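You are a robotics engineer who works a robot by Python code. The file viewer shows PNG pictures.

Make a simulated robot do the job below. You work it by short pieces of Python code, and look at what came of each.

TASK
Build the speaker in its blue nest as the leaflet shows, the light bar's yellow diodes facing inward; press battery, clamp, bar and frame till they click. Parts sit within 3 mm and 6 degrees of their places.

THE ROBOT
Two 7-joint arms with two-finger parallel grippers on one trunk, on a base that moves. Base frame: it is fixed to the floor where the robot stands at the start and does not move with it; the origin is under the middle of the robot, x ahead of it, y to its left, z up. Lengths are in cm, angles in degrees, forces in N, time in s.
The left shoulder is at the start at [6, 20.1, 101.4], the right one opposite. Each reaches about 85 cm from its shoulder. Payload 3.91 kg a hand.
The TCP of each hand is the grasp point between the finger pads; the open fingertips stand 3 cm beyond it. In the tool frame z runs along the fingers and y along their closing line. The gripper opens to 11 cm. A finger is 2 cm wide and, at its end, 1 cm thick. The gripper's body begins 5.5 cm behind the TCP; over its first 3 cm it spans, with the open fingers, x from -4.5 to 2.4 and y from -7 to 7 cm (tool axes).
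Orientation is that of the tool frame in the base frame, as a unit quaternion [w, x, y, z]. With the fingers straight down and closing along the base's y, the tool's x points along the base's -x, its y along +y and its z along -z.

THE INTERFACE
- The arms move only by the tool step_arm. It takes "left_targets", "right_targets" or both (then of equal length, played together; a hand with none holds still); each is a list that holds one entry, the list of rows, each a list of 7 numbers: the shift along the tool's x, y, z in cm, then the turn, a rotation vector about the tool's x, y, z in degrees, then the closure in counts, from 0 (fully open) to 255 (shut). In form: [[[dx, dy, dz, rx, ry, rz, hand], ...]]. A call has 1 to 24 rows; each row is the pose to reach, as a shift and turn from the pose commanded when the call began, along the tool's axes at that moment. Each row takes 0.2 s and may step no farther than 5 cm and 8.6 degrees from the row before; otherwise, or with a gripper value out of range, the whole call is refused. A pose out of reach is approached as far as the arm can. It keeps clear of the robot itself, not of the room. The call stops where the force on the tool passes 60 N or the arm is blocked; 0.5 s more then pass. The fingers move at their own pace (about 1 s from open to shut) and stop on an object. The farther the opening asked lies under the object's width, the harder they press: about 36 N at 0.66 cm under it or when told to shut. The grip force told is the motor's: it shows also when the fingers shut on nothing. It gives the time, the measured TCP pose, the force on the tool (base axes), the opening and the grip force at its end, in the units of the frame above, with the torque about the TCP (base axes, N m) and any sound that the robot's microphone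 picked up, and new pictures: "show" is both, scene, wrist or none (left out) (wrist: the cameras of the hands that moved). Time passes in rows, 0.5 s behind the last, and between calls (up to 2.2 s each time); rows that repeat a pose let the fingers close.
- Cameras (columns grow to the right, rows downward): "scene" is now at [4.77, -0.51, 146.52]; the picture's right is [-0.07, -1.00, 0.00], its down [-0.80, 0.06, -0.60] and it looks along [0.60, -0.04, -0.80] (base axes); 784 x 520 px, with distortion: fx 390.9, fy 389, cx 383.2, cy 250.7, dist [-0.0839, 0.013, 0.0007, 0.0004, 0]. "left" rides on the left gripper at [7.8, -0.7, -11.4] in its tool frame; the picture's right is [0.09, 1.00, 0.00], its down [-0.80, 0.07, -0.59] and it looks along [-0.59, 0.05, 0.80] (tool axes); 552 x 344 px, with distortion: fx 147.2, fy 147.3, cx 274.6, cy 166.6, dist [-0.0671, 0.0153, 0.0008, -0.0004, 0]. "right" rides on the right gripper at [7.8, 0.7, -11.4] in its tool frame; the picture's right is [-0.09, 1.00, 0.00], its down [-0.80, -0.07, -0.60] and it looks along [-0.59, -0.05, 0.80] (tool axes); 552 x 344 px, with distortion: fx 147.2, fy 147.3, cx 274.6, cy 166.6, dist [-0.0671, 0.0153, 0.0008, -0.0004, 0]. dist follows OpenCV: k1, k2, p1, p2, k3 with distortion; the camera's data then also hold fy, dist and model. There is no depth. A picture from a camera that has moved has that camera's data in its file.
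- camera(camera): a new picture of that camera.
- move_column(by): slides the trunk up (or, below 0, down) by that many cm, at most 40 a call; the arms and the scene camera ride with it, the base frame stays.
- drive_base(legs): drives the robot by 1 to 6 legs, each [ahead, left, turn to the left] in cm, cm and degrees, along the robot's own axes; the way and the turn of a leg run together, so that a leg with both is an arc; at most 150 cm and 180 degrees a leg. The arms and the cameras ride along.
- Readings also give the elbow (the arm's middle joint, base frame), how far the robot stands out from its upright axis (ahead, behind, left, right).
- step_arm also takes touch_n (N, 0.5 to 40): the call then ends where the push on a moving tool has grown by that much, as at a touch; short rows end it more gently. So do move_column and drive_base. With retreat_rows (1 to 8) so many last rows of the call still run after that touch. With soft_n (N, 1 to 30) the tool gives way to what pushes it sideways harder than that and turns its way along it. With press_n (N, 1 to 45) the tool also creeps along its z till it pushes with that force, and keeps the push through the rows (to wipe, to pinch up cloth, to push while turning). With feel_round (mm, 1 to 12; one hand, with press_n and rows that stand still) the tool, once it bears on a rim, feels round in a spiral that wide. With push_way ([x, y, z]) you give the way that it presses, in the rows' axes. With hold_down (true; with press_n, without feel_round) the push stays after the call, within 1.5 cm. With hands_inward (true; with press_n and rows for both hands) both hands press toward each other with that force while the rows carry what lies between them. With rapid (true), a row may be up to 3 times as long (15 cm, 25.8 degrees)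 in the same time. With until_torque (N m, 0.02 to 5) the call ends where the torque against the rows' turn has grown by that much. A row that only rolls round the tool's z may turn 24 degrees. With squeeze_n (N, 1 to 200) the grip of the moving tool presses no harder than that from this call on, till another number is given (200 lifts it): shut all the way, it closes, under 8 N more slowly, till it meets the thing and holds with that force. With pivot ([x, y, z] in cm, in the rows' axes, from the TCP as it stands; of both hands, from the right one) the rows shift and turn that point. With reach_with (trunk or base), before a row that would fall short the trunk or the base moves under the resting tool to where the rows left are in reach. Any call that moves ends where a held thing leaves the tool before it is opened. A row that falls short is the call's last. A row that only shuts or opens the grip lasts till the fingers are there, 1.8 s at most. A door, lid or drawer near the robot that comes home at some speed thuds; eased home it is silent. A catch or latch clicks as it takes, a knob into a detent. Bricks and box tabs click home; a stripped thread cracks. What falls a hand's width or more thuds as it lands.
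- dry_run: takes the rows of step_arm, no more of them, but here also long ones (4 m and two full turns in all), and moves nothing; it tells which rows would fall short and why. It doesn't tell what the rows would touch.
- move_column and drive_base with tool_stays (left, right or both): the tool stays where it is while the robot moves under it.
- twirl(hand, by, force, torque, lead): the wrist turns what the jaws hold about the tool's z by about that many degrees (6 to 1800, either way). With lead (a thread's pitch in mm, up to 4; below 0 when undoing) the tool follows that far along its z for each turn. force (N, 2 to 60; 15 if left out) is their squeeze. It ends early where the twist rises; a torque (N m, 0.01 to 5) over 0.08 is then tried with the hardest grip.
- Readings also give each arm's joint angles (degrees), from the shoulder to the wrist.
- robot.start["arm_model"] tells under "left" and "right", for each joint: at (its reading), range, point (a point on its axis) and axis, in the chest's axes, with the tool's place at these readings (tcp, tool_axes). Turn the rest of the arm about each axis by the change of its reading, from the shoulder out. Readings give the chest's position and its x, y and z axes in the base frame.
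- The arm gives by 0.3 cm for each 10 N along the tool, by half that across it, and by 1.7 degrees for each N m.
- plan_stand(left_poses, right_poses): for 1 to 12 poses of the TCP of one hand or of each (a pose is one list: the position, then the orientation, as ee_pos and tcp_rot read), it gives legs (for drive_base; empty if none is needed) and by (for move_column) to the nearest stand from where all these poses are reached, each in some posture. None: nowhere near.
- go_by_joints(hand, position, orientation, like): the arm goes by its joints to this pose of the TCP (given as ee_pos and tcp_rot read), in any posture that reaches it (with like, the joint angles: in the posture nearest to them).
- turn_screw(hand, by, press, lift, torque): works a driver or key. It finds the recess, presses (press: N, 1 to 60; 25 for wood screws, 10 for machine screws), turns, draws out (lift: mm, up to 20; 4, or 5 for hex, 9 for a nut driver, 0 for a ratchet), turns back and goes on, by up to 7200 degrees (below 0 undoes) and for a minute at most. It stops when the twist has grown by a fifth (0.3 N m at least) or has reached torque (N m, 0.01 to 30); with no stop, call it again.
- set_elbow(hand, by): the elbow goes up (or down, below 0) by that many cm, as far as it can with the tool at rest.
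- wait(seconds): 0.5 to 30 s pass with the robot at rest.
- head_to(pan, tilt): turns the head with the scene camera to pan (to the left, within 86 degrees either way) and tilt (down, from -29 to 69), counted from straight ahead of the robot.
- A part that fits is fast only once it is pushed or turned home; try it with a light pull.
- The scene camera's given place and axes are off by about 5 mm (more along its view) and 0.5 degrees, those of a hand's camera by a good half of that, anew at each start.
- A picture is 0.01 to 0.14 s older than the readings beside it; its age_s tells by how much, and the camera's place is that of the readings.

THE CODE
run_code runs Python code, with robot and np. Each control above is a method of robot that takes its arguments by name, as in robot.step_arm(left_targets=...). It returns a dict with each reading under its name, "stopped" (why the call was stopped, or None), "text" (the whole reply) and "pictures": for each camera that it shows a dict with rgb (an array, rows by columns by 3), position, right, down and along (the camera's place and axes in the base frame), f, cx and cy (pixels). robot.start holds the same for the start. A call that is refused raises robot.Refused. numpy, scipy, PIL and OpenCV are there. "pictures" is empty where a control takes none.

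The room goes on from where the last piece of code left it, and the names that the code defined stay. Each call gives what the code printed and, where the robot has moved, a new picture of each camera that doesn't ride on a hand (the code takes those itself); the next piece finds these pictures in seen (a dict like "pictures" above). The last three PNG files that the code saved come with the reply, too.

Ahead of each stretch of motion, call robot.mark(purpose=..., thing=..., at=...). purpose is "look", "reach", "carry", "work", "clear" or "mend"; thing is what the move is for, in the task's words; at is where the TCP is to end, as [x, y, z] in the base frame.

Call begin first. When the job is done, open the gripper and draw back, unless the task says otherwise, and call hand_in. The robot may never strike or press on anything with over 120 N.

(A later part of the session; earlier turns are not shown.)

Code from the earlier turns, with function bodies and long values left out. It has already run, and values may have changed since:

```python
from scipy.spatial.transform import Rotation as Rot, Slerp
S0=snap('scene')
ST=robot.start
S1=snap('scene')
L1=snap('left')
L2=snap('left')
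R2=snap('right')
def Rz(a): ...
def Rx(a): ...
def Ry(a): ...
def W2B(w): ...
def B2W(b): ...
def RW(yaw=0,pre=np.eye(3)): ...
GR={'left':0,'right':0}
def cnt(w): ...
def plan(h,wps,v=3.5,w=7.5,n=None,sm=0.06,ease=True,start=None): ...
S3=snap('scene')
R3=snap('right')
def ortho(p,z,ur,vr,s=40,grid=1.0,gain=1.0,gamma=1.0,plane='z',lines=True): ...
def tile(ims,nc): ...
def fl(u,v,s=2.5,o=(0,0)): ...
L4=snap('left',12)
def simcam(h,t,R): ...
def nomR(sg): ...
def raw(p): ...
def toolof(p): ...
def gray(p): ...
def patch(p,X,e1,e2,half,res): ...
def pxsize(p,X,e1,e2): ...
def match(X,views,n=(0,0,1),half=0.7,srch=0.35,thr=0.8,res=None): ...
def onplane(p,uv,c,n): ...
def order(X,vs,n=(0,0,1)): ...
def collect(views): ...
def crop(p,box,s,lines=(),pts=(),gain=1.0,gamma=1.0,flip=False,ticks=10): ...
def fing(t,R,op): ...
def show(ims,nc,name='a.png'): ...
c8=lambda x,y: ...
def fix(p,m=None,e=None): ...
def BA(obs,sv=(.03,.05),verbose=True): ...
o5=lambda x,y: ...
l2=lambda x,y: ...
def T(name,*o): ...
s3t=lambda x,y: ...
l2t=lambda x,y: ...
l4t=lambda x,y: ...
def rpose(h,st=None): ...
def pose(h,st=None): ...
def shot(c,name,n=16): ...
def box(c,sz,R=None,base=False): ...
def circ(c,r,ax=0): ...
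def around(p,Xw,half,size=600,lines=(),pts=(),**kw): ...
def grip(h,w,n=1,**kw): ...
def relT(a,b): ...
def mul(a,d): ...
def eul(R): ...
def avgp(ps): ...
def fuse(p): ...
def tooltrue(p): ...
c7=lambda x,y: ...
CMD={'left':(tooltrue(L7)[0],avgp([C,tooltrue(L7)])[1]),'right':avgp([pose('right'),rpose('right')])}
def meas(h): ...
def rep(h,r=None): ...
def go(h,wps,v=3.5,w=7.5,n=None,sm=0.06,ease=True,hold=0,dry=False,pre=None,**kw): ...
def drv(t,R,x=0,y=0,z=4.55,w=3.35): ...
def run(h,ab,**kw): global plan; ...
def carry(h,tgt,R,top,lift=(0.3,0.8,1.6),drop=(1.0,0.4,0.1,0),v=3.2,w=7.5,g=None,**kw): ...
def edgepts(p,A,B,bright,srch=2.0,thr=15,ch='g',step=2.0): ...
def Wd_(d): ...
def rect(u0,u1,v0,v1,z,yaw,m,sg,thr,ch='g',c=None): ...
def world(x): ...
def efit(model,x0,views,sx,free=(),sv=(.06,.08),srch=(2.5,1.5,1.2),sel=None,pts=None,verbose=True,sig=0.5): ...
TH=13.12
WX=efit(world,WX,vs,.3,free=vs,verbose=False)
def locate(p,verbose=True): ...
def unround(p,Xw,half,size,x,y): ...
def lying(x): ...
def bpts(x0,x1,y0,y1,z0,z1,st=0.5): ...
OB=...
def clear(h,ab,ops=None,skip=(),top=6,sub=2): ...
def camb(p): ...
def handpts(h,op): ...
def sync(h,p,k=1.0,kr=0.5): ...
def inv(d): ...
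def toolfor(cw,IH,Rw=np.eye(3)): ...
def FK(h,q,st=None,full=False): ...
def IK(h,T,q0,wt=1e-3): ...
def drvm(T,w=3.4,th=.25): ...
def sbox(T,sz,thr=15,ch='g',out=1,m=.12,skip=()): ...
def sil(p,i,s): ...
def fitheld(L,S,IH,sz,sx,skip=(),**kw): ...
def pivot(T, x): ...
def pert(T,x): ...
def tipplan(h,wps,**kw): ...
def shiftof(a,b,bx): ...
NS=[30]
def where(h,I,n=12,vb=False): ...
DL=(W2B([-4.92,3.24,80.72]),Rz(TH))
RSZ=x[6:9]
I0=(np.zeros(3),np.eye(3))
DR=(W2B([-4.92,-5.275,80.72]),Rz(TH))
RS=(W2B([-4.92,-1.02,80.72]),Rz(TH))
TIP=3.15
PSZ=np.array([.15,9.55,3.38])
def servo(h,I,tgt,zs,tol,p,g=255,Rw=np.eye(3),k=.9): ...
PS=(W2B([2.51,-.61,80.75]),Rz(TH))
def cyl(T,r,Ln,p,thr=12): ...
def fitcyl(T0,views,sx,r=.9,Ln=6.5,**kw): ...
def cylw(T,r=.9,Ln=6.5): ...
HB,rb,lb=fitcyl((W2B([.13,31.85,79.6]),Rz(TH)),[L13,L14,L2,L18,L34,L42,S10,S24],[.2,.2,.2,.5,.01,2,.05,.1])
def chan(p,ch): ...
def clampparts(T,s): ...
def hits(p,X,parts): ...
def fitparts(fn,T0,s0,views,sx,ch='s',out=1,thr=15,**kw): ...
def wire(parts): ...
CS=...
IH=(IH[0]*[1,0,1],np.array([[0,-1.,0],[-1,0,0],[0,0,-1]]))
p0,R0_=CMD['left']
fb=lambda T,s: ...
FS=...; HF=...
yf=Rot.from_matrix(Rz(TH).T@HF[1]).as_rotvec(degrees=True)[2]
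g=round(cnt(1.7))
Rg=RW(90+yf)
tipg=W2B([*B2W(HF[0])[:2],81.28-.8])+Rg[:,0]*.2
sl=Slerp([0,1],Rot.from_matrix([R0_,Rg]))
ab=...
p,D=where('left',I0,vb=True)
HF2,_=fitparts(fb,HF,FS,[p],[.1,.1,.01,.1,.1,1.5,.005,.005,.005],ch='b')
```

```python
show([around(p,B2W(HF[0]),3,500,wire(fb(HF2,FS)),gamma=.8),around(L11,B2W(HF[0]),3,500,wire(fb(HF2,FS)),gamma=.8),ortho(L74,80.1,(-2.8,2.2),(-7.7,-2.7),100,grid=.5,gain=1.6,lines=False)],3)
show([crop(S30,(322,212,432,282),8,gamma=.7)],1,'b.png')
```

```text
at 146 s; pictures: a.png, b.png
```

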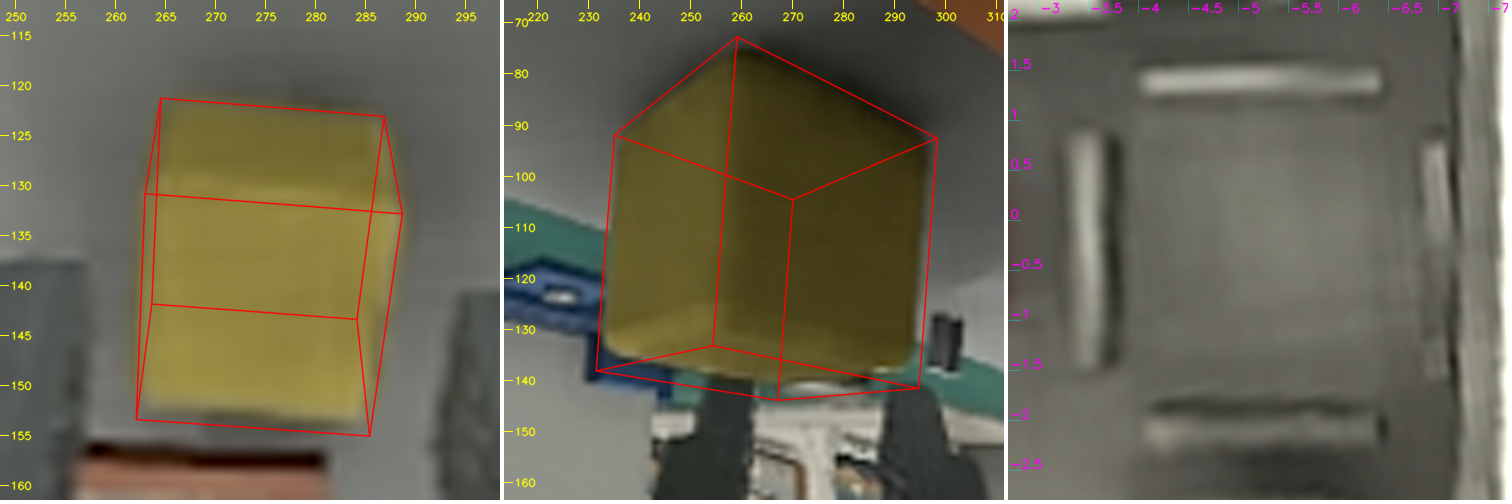

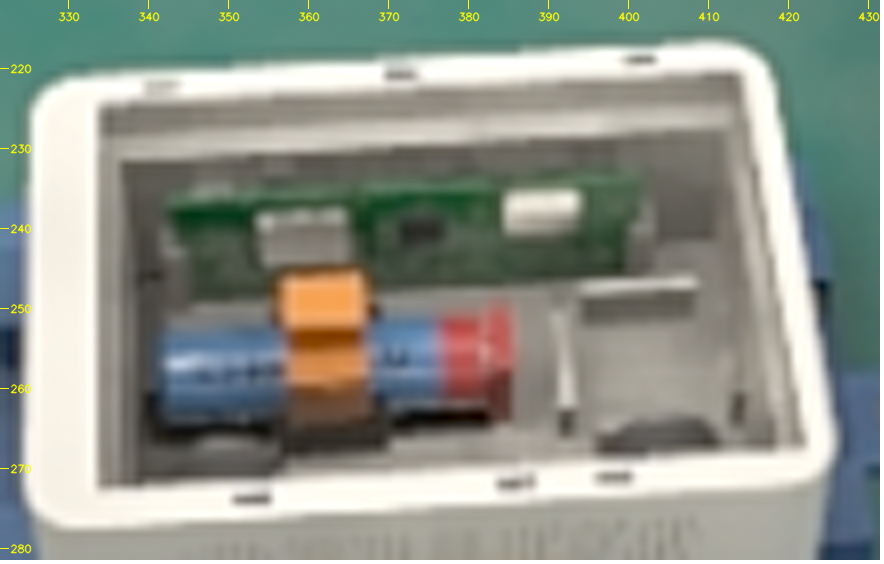

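```python
HF=(W2B([-4.0,20.44,79.83]),Rz(TH+9.2)); FS=np.array([3,3,3.]); sync('left',p,.9,.3); Rg=RW(99.2)
tipg=W2B([-4.0,20.44,81.33-.8])+Rg[:,0]*.2
run('left',tipplan('left',[(tipg+[0,0,1.1],Rg),(tipg,Rg)],v=.7))
p,D=where('left',I0); rel=relT(tooltrue(p),HF); print(rel[0])
p0,R0_=CMD['left']; run('left',[(p0+R0_@[0,rel[0][1]*.7,0],R0_,255)]*4,squeeze_n=15)
p,D=where('left',I0); IH=relT(tooltrue(p),HF); print(IH[0])
IH=(IH[0]*[1,0,1],np.array([[0,-1.,0],[-1,0,0],[0,0,-1]])); OB.pop('foam',None)
if ST['left_opening']>2.3 and ST['left_grasp_force']>10:
    robot.mark(purpose='carry',thing='yellow foam block',at=toolfor([-.33,-5.26,80.7],IH)[0].tolist())
    sync('left',p,.5,.3); T2=toolfor([-.33,-5.1,82.4],IH)
    carry('left',B2W(T2[0]),T2[1],B2W(T2[0])[2]+4.6,lift=(.4,1.3),drop=(3.4,1.9,.7,0),v=3)
    p,D=where('left',IH,20,vb=True); shot('scene','S29'); locate(S29,False)
    show([around(q,B2W(D[0]),3.2,600,wire(fb(D,FS)),gamma=.6) for q in (p,S29)],2)
```

```text
left t 146.8 W [-3.94 20.12 83.42] [99.2 -0.   0.1] cmd [-3.97 20.24 83.68] F [-0.4  0.9 -0.5] T [0.02 0.01 0.02] open 3.9 gf 0.1 stop  []
L79 part at [-3.931 20.183 83.497] [-137.    116.66   -0.01]
[-0.262  0.03   3.668]
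left t 148.6 W [-3.93 20.13 83.38] [99.2  0.   0.1] cmd [-3.99 20.24 83.68] F [-1.1  0.7 -1. ] T [ 0.04  0.   -0.01] open 2.93 gf 13.3 stop  []
L80 part at [-3.921 20.166 83.427] [-137.02  116.63    0.13]
[-0.276  0.034  3.598]
left t 152.3 W [-0.26 -5.66 86.06] [90.1 -0.2  0.2] cmd [-0.33 -5.38 86.  ] F [0.8 0.4 0.3] T [ 0.02 -0.01 -0.02] open 2.93 gf 12.5 stop  []
L81 0:19/-0.27 1:19/0.08 2:44/0.01 4:19/-0.21 5:19/0.09 6:5/0.12 [-0.01 -0.05 -0.06]
 tool [-0.281 -5.712 85.996] [90.1  -0.2   0.21]
L81 part at [-0.269 -5.422 82.399] [ 0.21 -0.2   0.1 ]
at 152 s; pictures: scene, a.png
```

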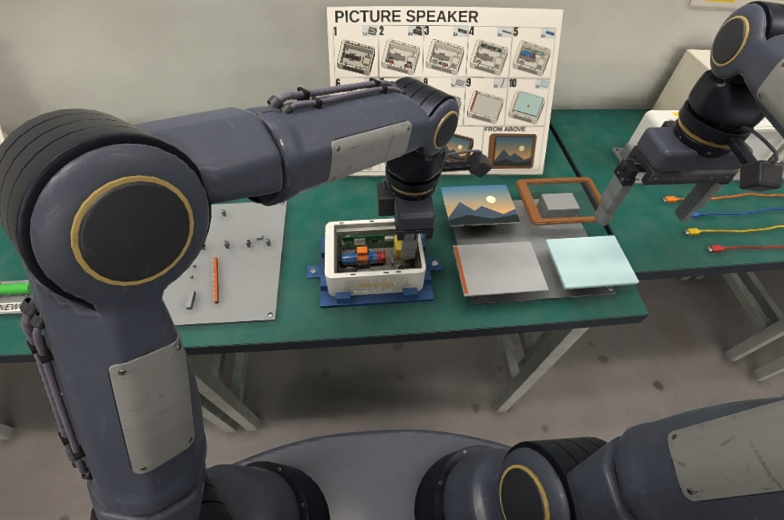

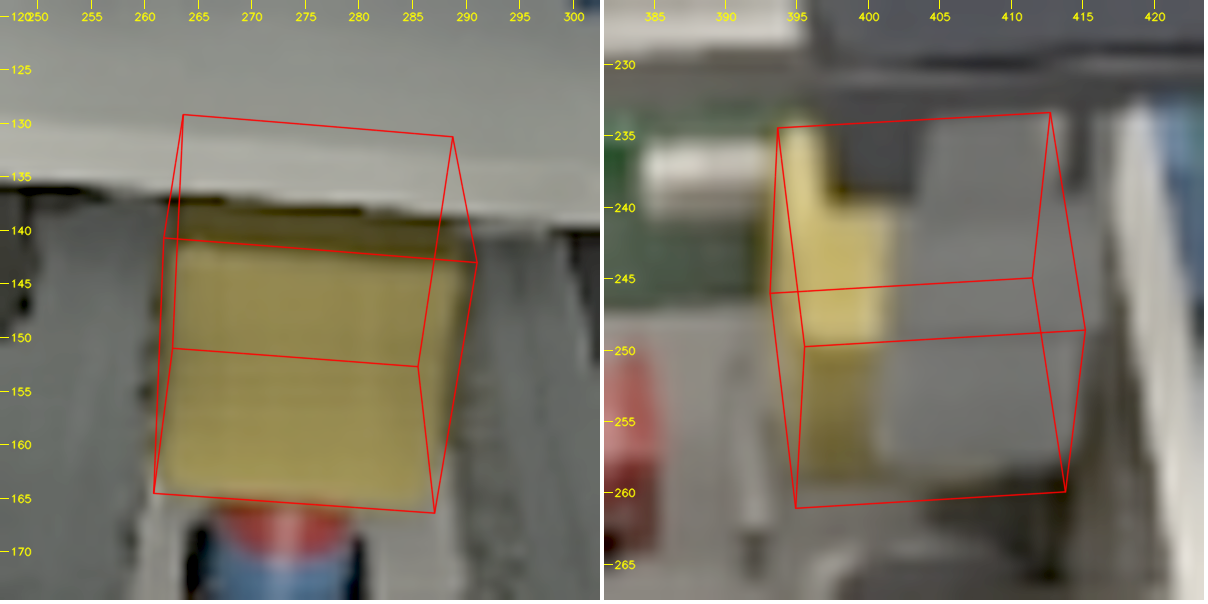

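```python
sync('left',p,.9,.3)
run('left',[toolfor([-.32,-5.26,z],IH)+(255,) for z in (82.15,81.85,81.55,81.25,81.0,80.85,80.75)],touch_n=3)
p,D=where('left',IH)
if B2W(D[0])[2]<81.3:
    robot.mark(purpose='clear',thing='yellow foam block',at=(CMD['left'][0]+[0,0,4]).tolist())
    p0,R0_=CMD['left']; g=round(cnt(3.26))
    run('left',[(p0,R0_,g)]*2+[(p0+[0,0,d],R0_,g) for d in (.4,1.1,2.0)],squeeze_n=200)
    p,D=where('left',IH)
shot('scene','S29'); locate(S29,False); FSE=(W2B([-.33,-5.26,80.57]),Rz(TH))
show([around(q,B2W(FSE[0]),3.6,500,wire(fb(FSE,FS)),gamma=.6) for q in (p,S29)],2)
```

```text
left t 153.9 W [-0.29 -5.45 84.34] [90.  -0.1 -0.2] cmd [-0.32 -5.54 84.35] F [-1.  -0.6  2.2] T [-0.02 -0.04 -0.02] open 2.93 gf 13.2 stop  []
L82 part at [-0.328 -5.183 80.709] [-0.23 -0.06  0.07]
left t 155.4 W [-0.28 -5.29 86.31] [90.  -0.2 -0.2] cmd [-0.32 -5.54 86.35] F [ 1.3  0.8 -1. ] T [ 0.05 -0.05 -0.07] open 3.28 gf 0.0 stop  []
L83 part at [-0.485 -5.033 82.511] [-0.26 -0.16  0.03]
at 155 s; pictures: scene, a.png
```

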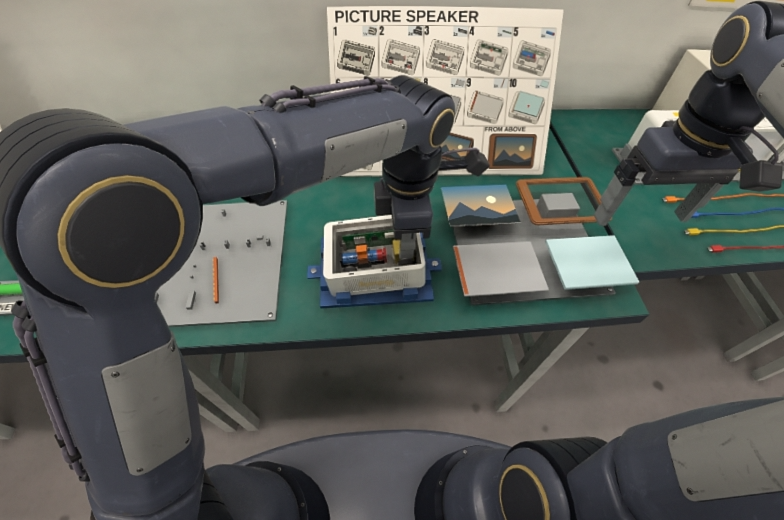

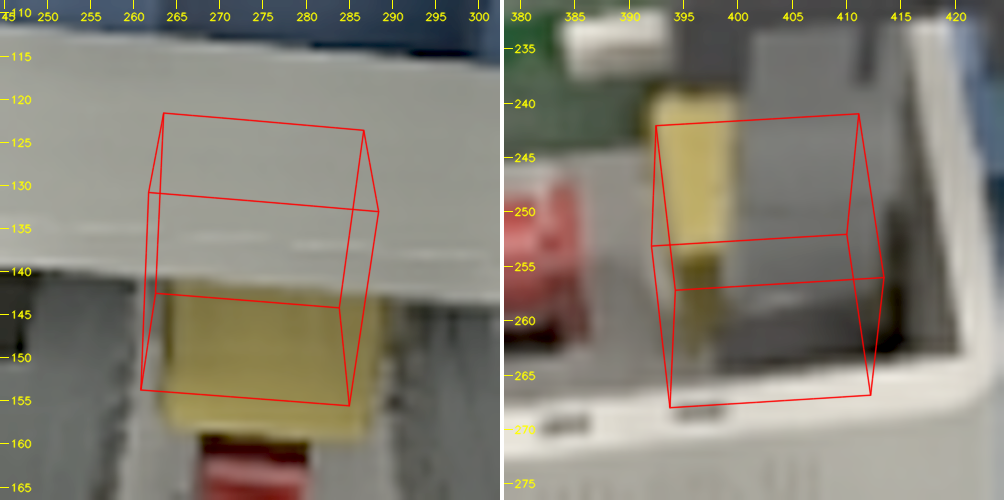

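```python
HC0=(W2B([-.75,-1,83.98]),Rz(TH))
def rimmodel(x):
    T=pert(HC0,x); f=lambda X: T[0]+T[1]@HC0[1].T@(X-HC0[0])
    return [(f(s[0]),f(s[1]))+s[2:] for s in world(WX)[:8]]
S29['e']=np.zeros(6); fix(S29)
efit(lambda x: world(WX)[8:],[],[S29],1,free=[S29],sv=(.02,.02))
p['e']=np.zeros(6); fix(p)
x=efit(rimmodel,[0,.3,.7,-5,0,0],[S29,p],[.3,.5,1,5,3,2],srch=(4,2.5,1.5,1.2))
show([crop(S29,(305,205,445,310),9,[np.array(s[:2]) for s in rimmodel(x)],gamma=.8)],1)
```

```text
S29 0:53/-0.02 1:28/0.03 2:58/0.02 3:1/-0.58 [-0.01  0.   -0.01]
x [-0.054  0.333  0.697 -5.892 -0.113 -0.131] 
sd [0.011 0.008 0.017 0.171 0.13  0.132]
S29 0:43/0.02 1:29/0.27 2:15/-0.05 3:23/-0.17 4:43/0.13 5:31/0.01 6:15/0.38 7:22/-0.03 
L83 0:16/-0.24 1:15/-0.15 2:46/0.03 4:17/-0.08 5:17/0.24
at 155 s; pictures: a.png
```

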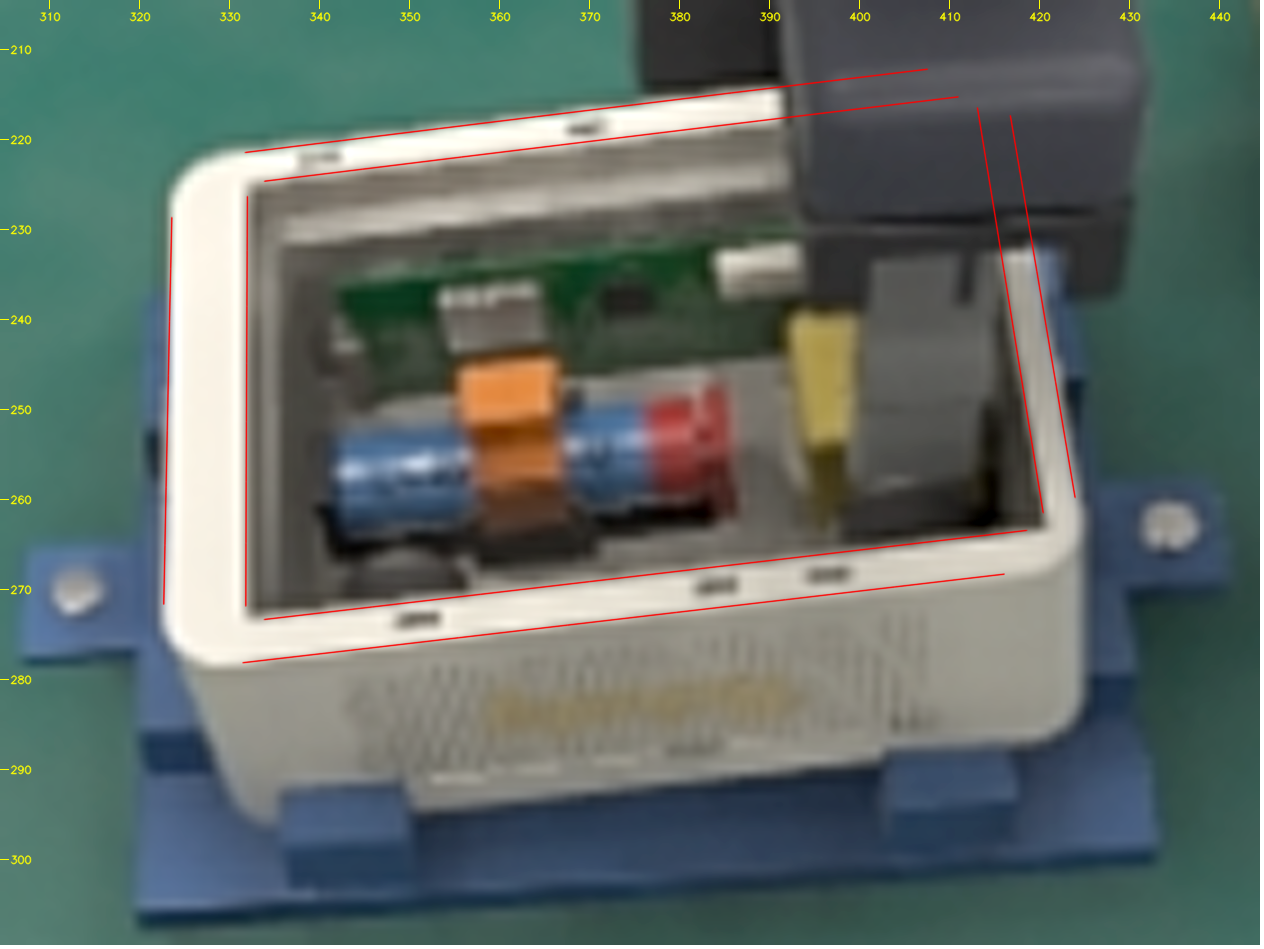

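```python
p0,R0_=CMD['left']; g=GR['left']
robot.mark(purpose='mend',thing='speaker housing',at=(p0+Wd_([0,-.08,-1.25])).tolist())
run('left',[(p0+Wd_([.02,v,z]),R0_,g) for v,z in ((.13,-.1),(.14,-.35),(.08,-.6),(0,-.85),(-.07,-1.1),(-.08,-1.25))],touch_n=3.5)
def housing(n=12):
    global p,S29
    NS[0]+=1; p=shot('left','L%d'%NS[0],n); fuse(p); shot('scene','S29')
    efit(lambda x: world(WX)[8:],[],[S29],1,free=[S29],sv=(.02,.02),verbose=False)
    return efit(rimmodel,[0,0,0,0,0,0],[S29,p],[.3,.5,1,5,3,2],free=[p],srch=(4,2.5,1.5,1.2))
x=housing()
show([crop(S29,(305,205,445,310),7,[np.array(s[:2]) for s in rimmodel(np.zeros(6))],gamma=.8),crop(p,(225,110,325,190),8,gamma=.6)],2)
```

```text
left t 156.9 W [-0.31 -5.15 85.79] [90.  -0.1 -0.1] cmd [-0.3  -5.43 85.85] F [-0.3  0.3 -0.3] T [ 0.01 -0.01 -0.02] open 3.32 gf 0.0 stop stopped in row 5 (left hand): the force on the tool changed by as much as was asked; the c []
x [-0.063  0.056  0.     0.031  0.043  0.022] 
sd [0.032 0.01  0.042 0.282 0.158 0.14 ]
S29 0:43/0.13 1:28/0.12 2:17/0.17 3:23/0.09 4:43/0.11 5:29/0.06 6:16/0.14 7:22/0.08 
L84 0:19/-0.29 1:18/0.08 2:45/-0.00 4:21/-0.18 5:21/0.15 6:9/0.06 [-0.02 -0.   -0.04]
at 157 s; pictures: scene, a.png
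```

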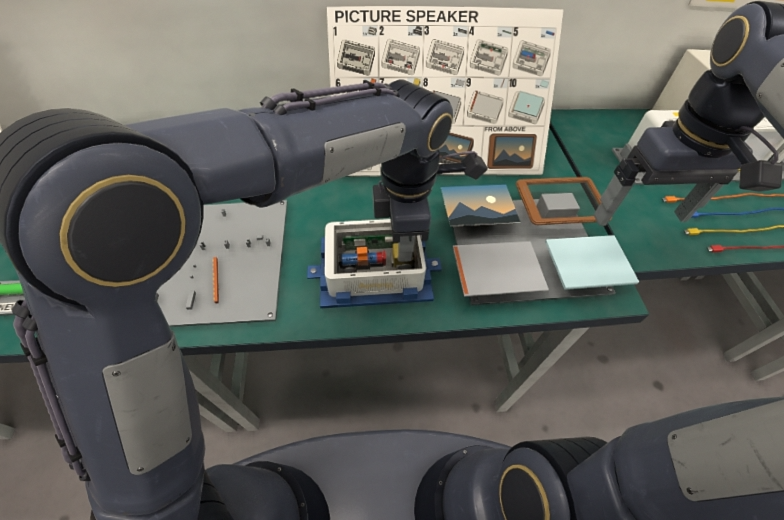

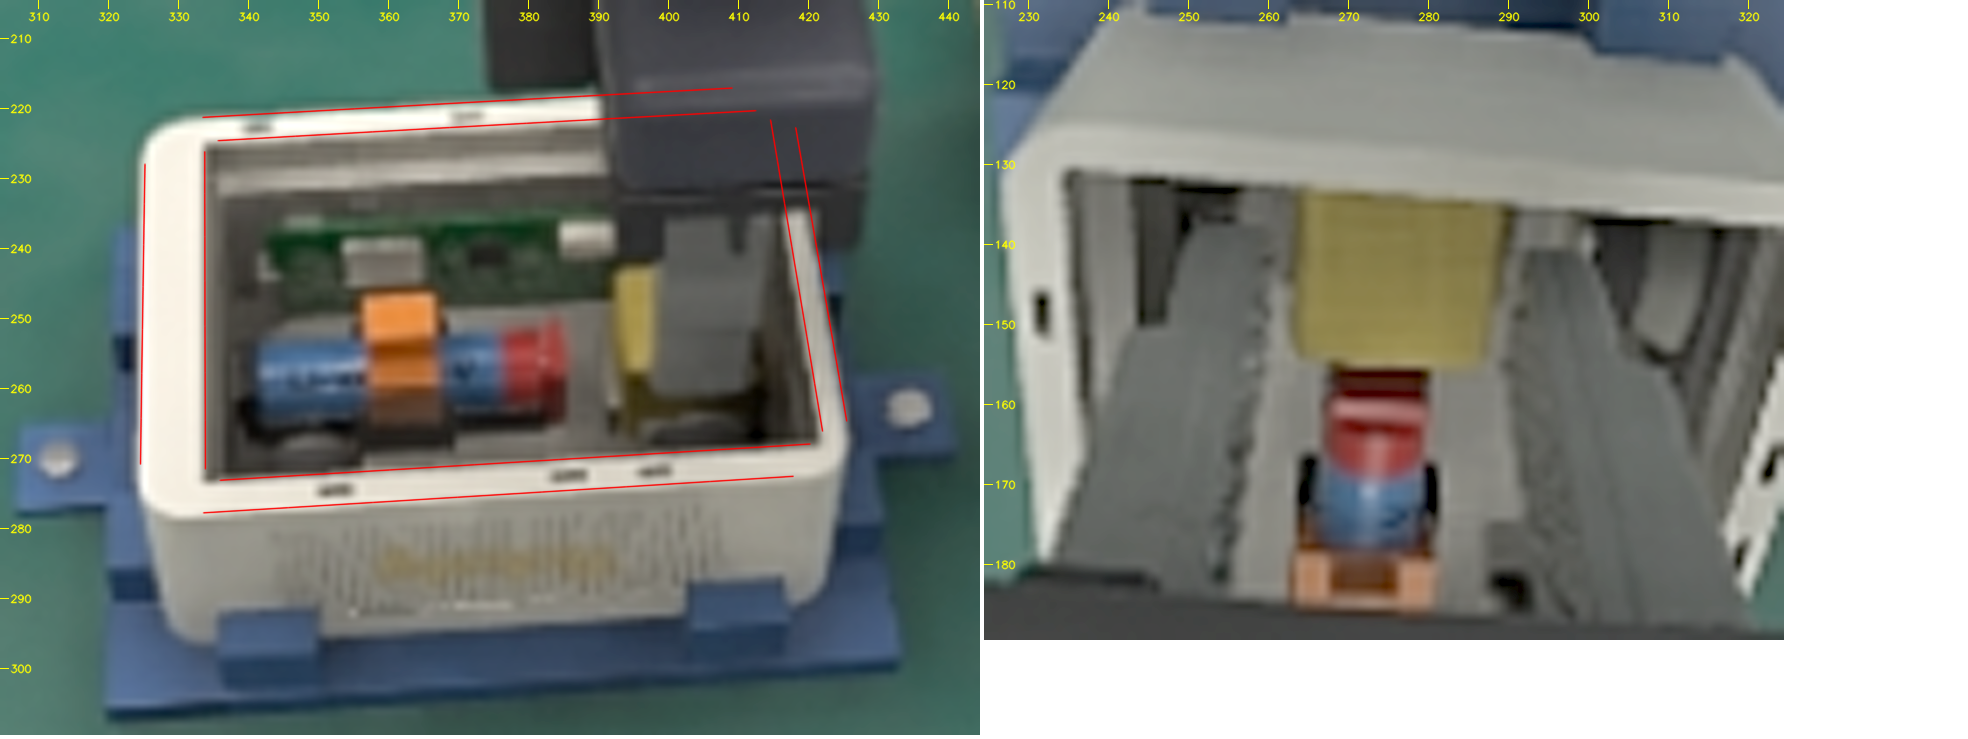

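```python
sync('left',p,.9,.3); p0,R0_=CMD['left']
t=W2B([-1.6,5.0,89.0])
robot.mark(purpose='clear',thing='yellow foam block',at=t.tolist())
ab=[(p0+[0,0,d],R0_,GR['left']) for d in (.5,1.5)]
ab+=plan('left',[(W2B([-.5,-3.5,88.8]),RW(90)),(t,RW(90))],start=ab[-1][:2],v=3)
run('left',ab)
x=housing(30); pin=p
WX[[0,1,4,5]]+=x[0]; WX[[2,3,6,7]]+=x[1]; WX[9]+=x[5]; DH=np.array([x[0],x[1],0]); HC0=(HC0[0]+Wd_(DH),HC0[1]); print(WX)
sh=lambda T:(T[0]+Wd_(DH),T[1])
M=drvm(sh(DL),3.35,.27)+drvm(sh(DR),3.35,.27)+wire([(sh(RS),RSZ),(sh(PS),PSZ),(sh(FSE),FS)])+cylw(sh((W2B([-.35,1.22,80.47]),Rz(TH))),rb,lb)+wire(clampparts(sh((W2B([-.35,1.19,80.43]),Rz(TH))),CS)[:2])
show([crop(p,(205,0,345,175),6,gamma=.65),crop(p,(205,0,345,175),6,M,gamma=.65)],2)
show([crop(S29,(320,210,435,300),8,M,gamma=.7)],1,'b.png')
```

```text
left t 158.9 W [-1.4   5.04 89.18] [90.  -0.1 -0.2] cmd [-1.6  5.  89. ] F [ 0.5  0.1 -0.1] T [0.   0.   0.02] open 3.32 gf 0.2 stop  []
x [-0.071  0.058  0.004 -0.03   0.112 -0.148] 
sd [0.031 0.012 0.041 0.161 0.143 0.086]
S29 0:43/0.13 1:33/0.13 2:23/0.14 3:7/0.06 4:43/0.10 5:32/0.04 6:22/0.15 7:14/0.13 
L85 0:69/-0.19 1:67/0.02 3:25/0.03 4:66/-0.15 5:68/0.07 7:22/-0.00 [-0.06  0.04 -0.06]
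[-5.455  3.832 -7.407  5.484 -6.235  4.562 -7.95   6.831 83.98  -0.127 -9.232 15.735 14.885 37.883 78.325 -0.022]
at 159 s; pictures: scene, a.png, b.png
```

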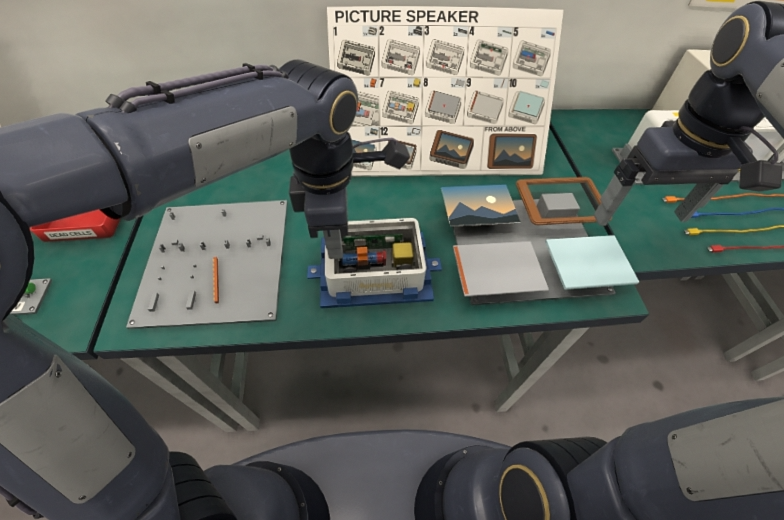

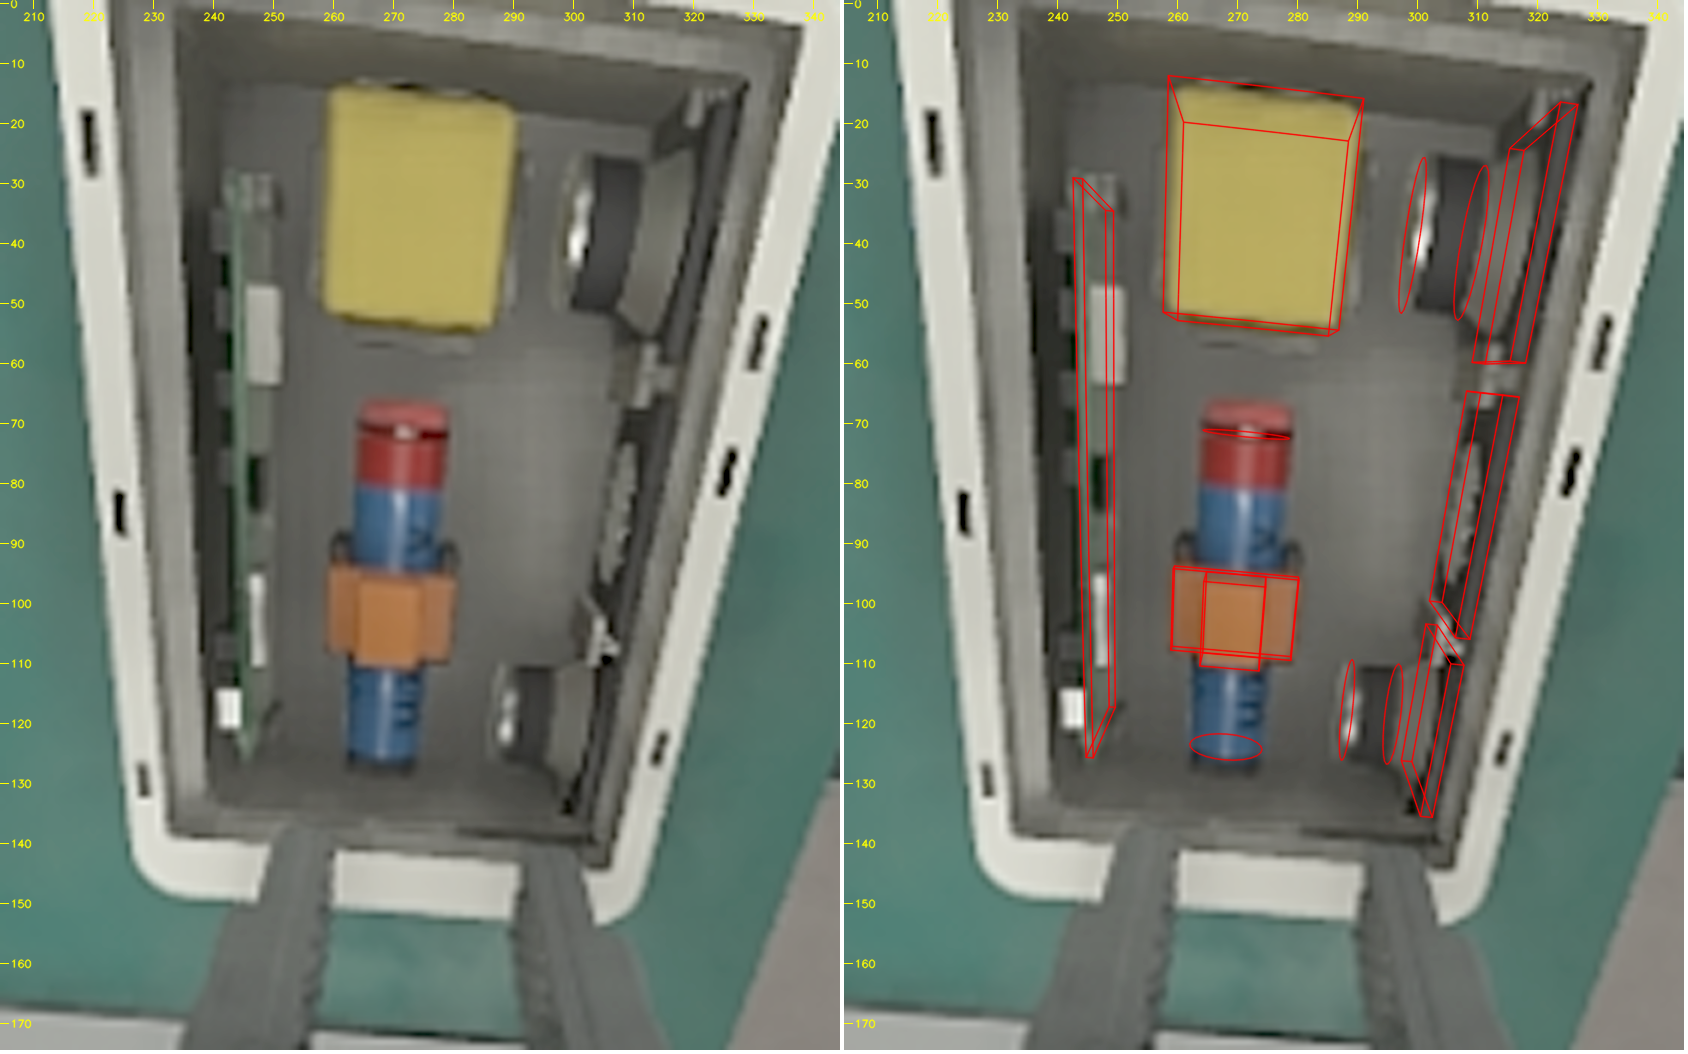

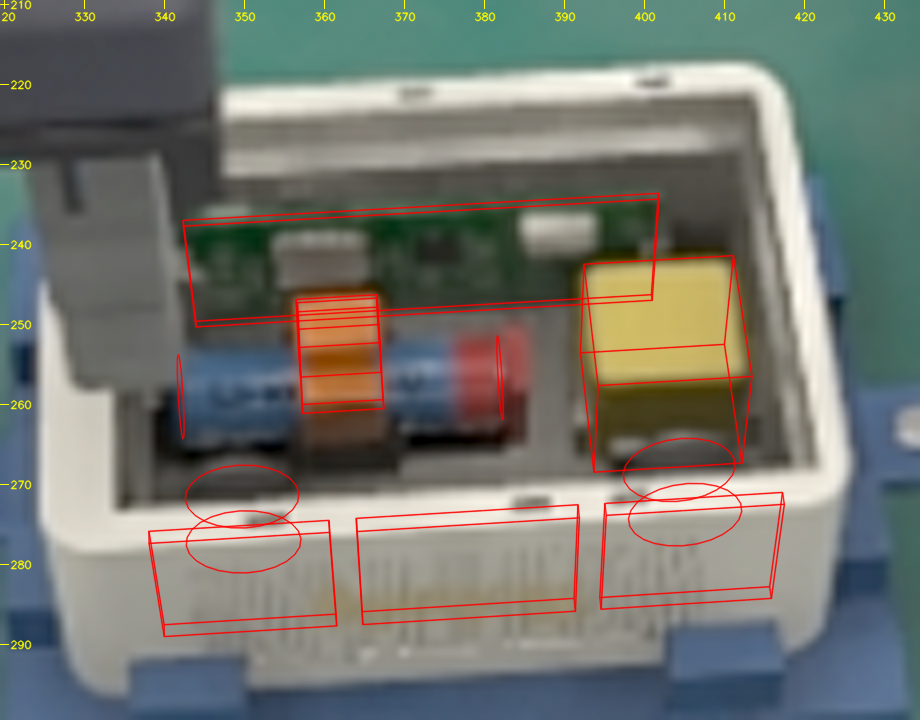

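```python
Rw=Rz(TH)
vs=[S0,S1,S3,S29,L1,L2,L38,L55,L59,R2,R3]
PL,PLS=fitparts(fb,(W2B([-4.7,-19.85,81.8]),Rw),[9.2,12.75,.15],vs,[.2,.2,.2,.1,.1,1,.2,.2,.1],ch='r',out=0,thr=10); print(B2W(PL[0]))
GD,GDS=fitparts(fb,(W2B([-4.6,-35.0,81.9]),Rw),[9.2,12.1,.4],vs,[.2,.2,.2,.1,.1,1,.2,.2,.2],ch='r',out=-1); print(B2W(GD[0]))
PC,PCS=fitparts(fb,(W2B([8.85,-19.7,81.8]),Rw),[9.2,12.1,.15],vs+[L4],[.2,.2,.2,.1,.1,1,.2,.2,.1],ch='g',out=0,thr=10); print(B2W(PC[0]))
M=wire([(PL,PLS),(GD,GDS),(PC,PCS)])
show([crop(L38,(0,0,260,185),6,gamma=.7)[::-1,::-1]],1)
show([crop(L12,(130,100,260,180),8,gamma=.7)[::-1,::-1],crop(L4,(0,20,140,125),6,M,gamma=.7)[::-1,::-1]],2,'b.png')
show([crop(S29,(435,170,645,310),8,M,gamma=.8)],1,'c.png')
```

```text
fit [-0.047  0.269  0.268  0.161 -0.058  0.073  9.231 12.863  0.118]
[ -4.747 -19.581  82.068]
fit [-0.057  0.232  0.116 -0.107  0.151  0.058  9.121 11.758  0.664]
[ -4.657 -34.768  82.016]
fit [-0.164  0.139  0.121  0.076 -0.097  0.223  9.164 12.105  0.136]
[  8.686 -19.561  81.921]
code15:11: RuntimeWarning: invalid value encountered in cast
  cv2.polylines(im,[(tf(proj(p,L))*16).astype(np.int32)],False,col,1,cv2.LINE_AA,4)
at 159 s; pictures: a.png, c.png
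```

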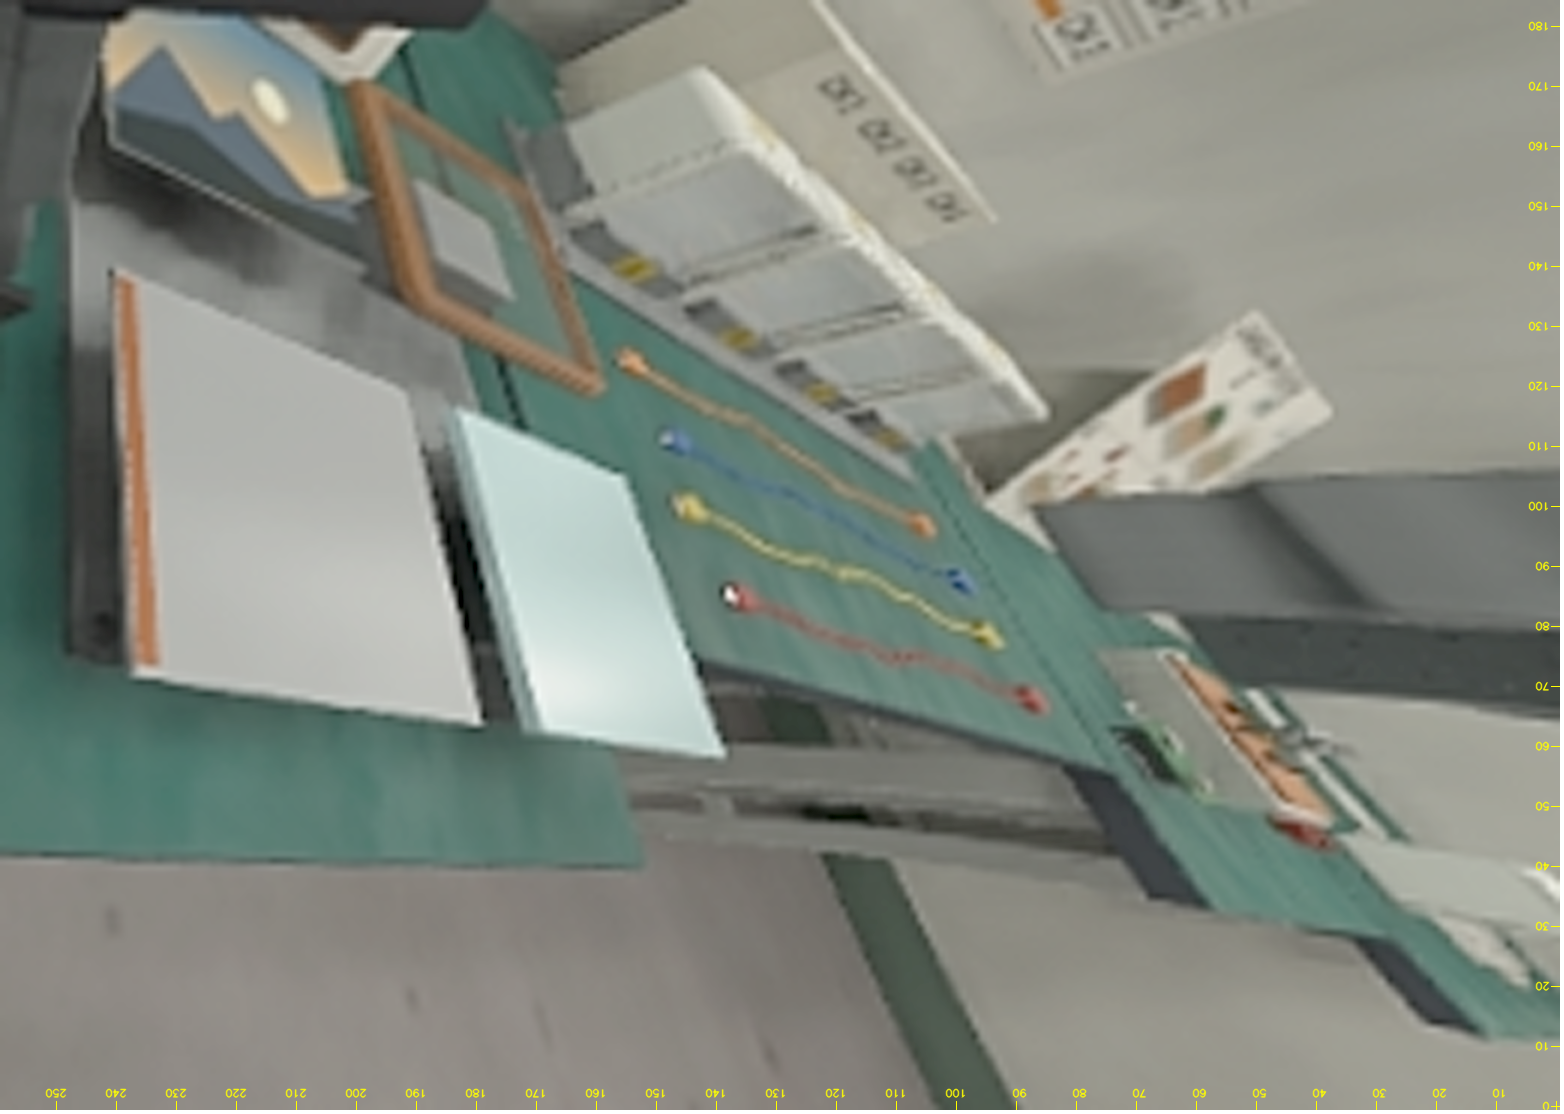

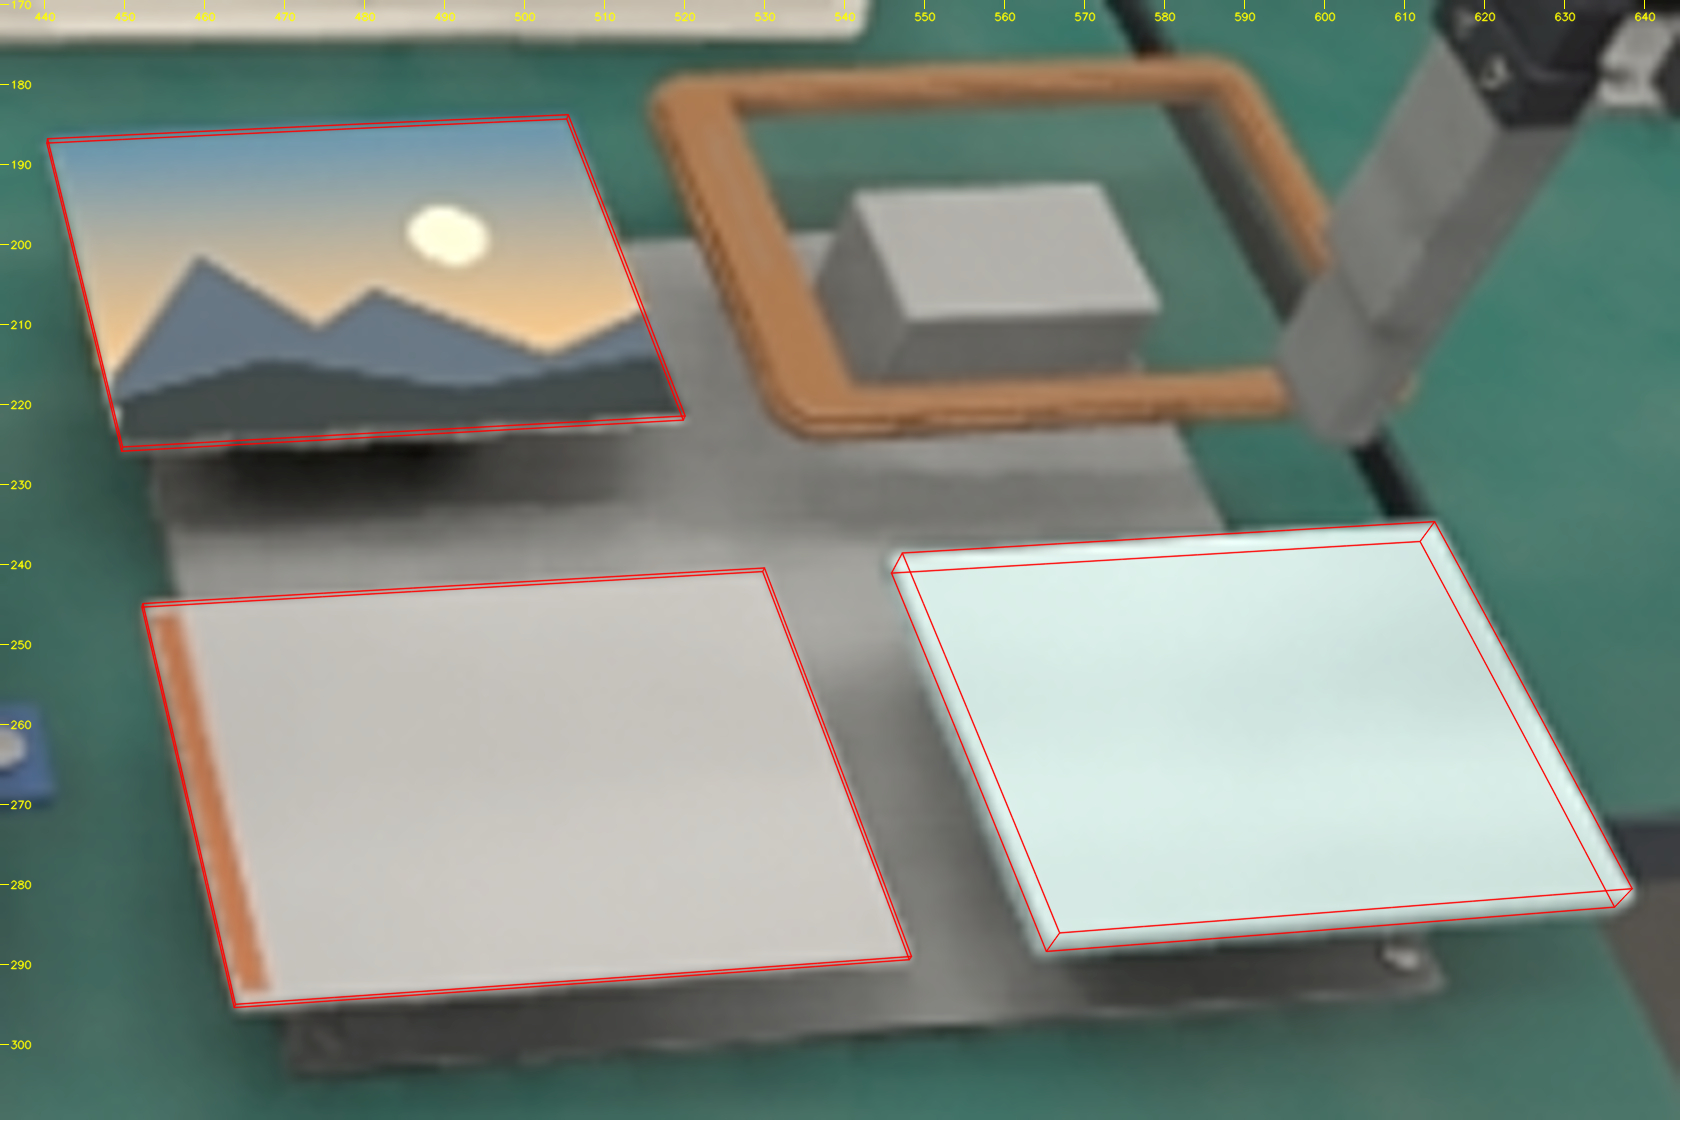

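```python
BR,BRS=fitparts(fb,(W2B([-2.9,25.1,78.6]),Rz(TH+9)),[8.7,.55,.55],[L11,L12,L13,L14,L34,L42,L43,L2,L18,L78,S29],[.3,.3,.05,.1,.1,3,.2,.1,.1],ch='s',srch=(5,3,1.5,1.2)); print(B2W(BR[0]),Rot.from_matrix(Rz(TH).T@BR[1]).as_rotvec(degrees=True))
show([around(q,B2W(BR[0]),5,560,wire([(BR,BRS)]),gamma=.8) for q in (L34,L42,L13)],3)
show([ortho(q,82.3,(2,16),(-43.5,-26),45,grid=1,lines=False) for q in (S1,S29,L1,R3)],2,'b.png')
```

```text
fit [ 0.379 -0.298  0.118  0.004  0.032  1.99   8.782  0.497  0.664]
[-2.479 24.864 78.718] [ 0.001  0.032 10.99 ]
at 159 s; pictures: a.png, b.png
```

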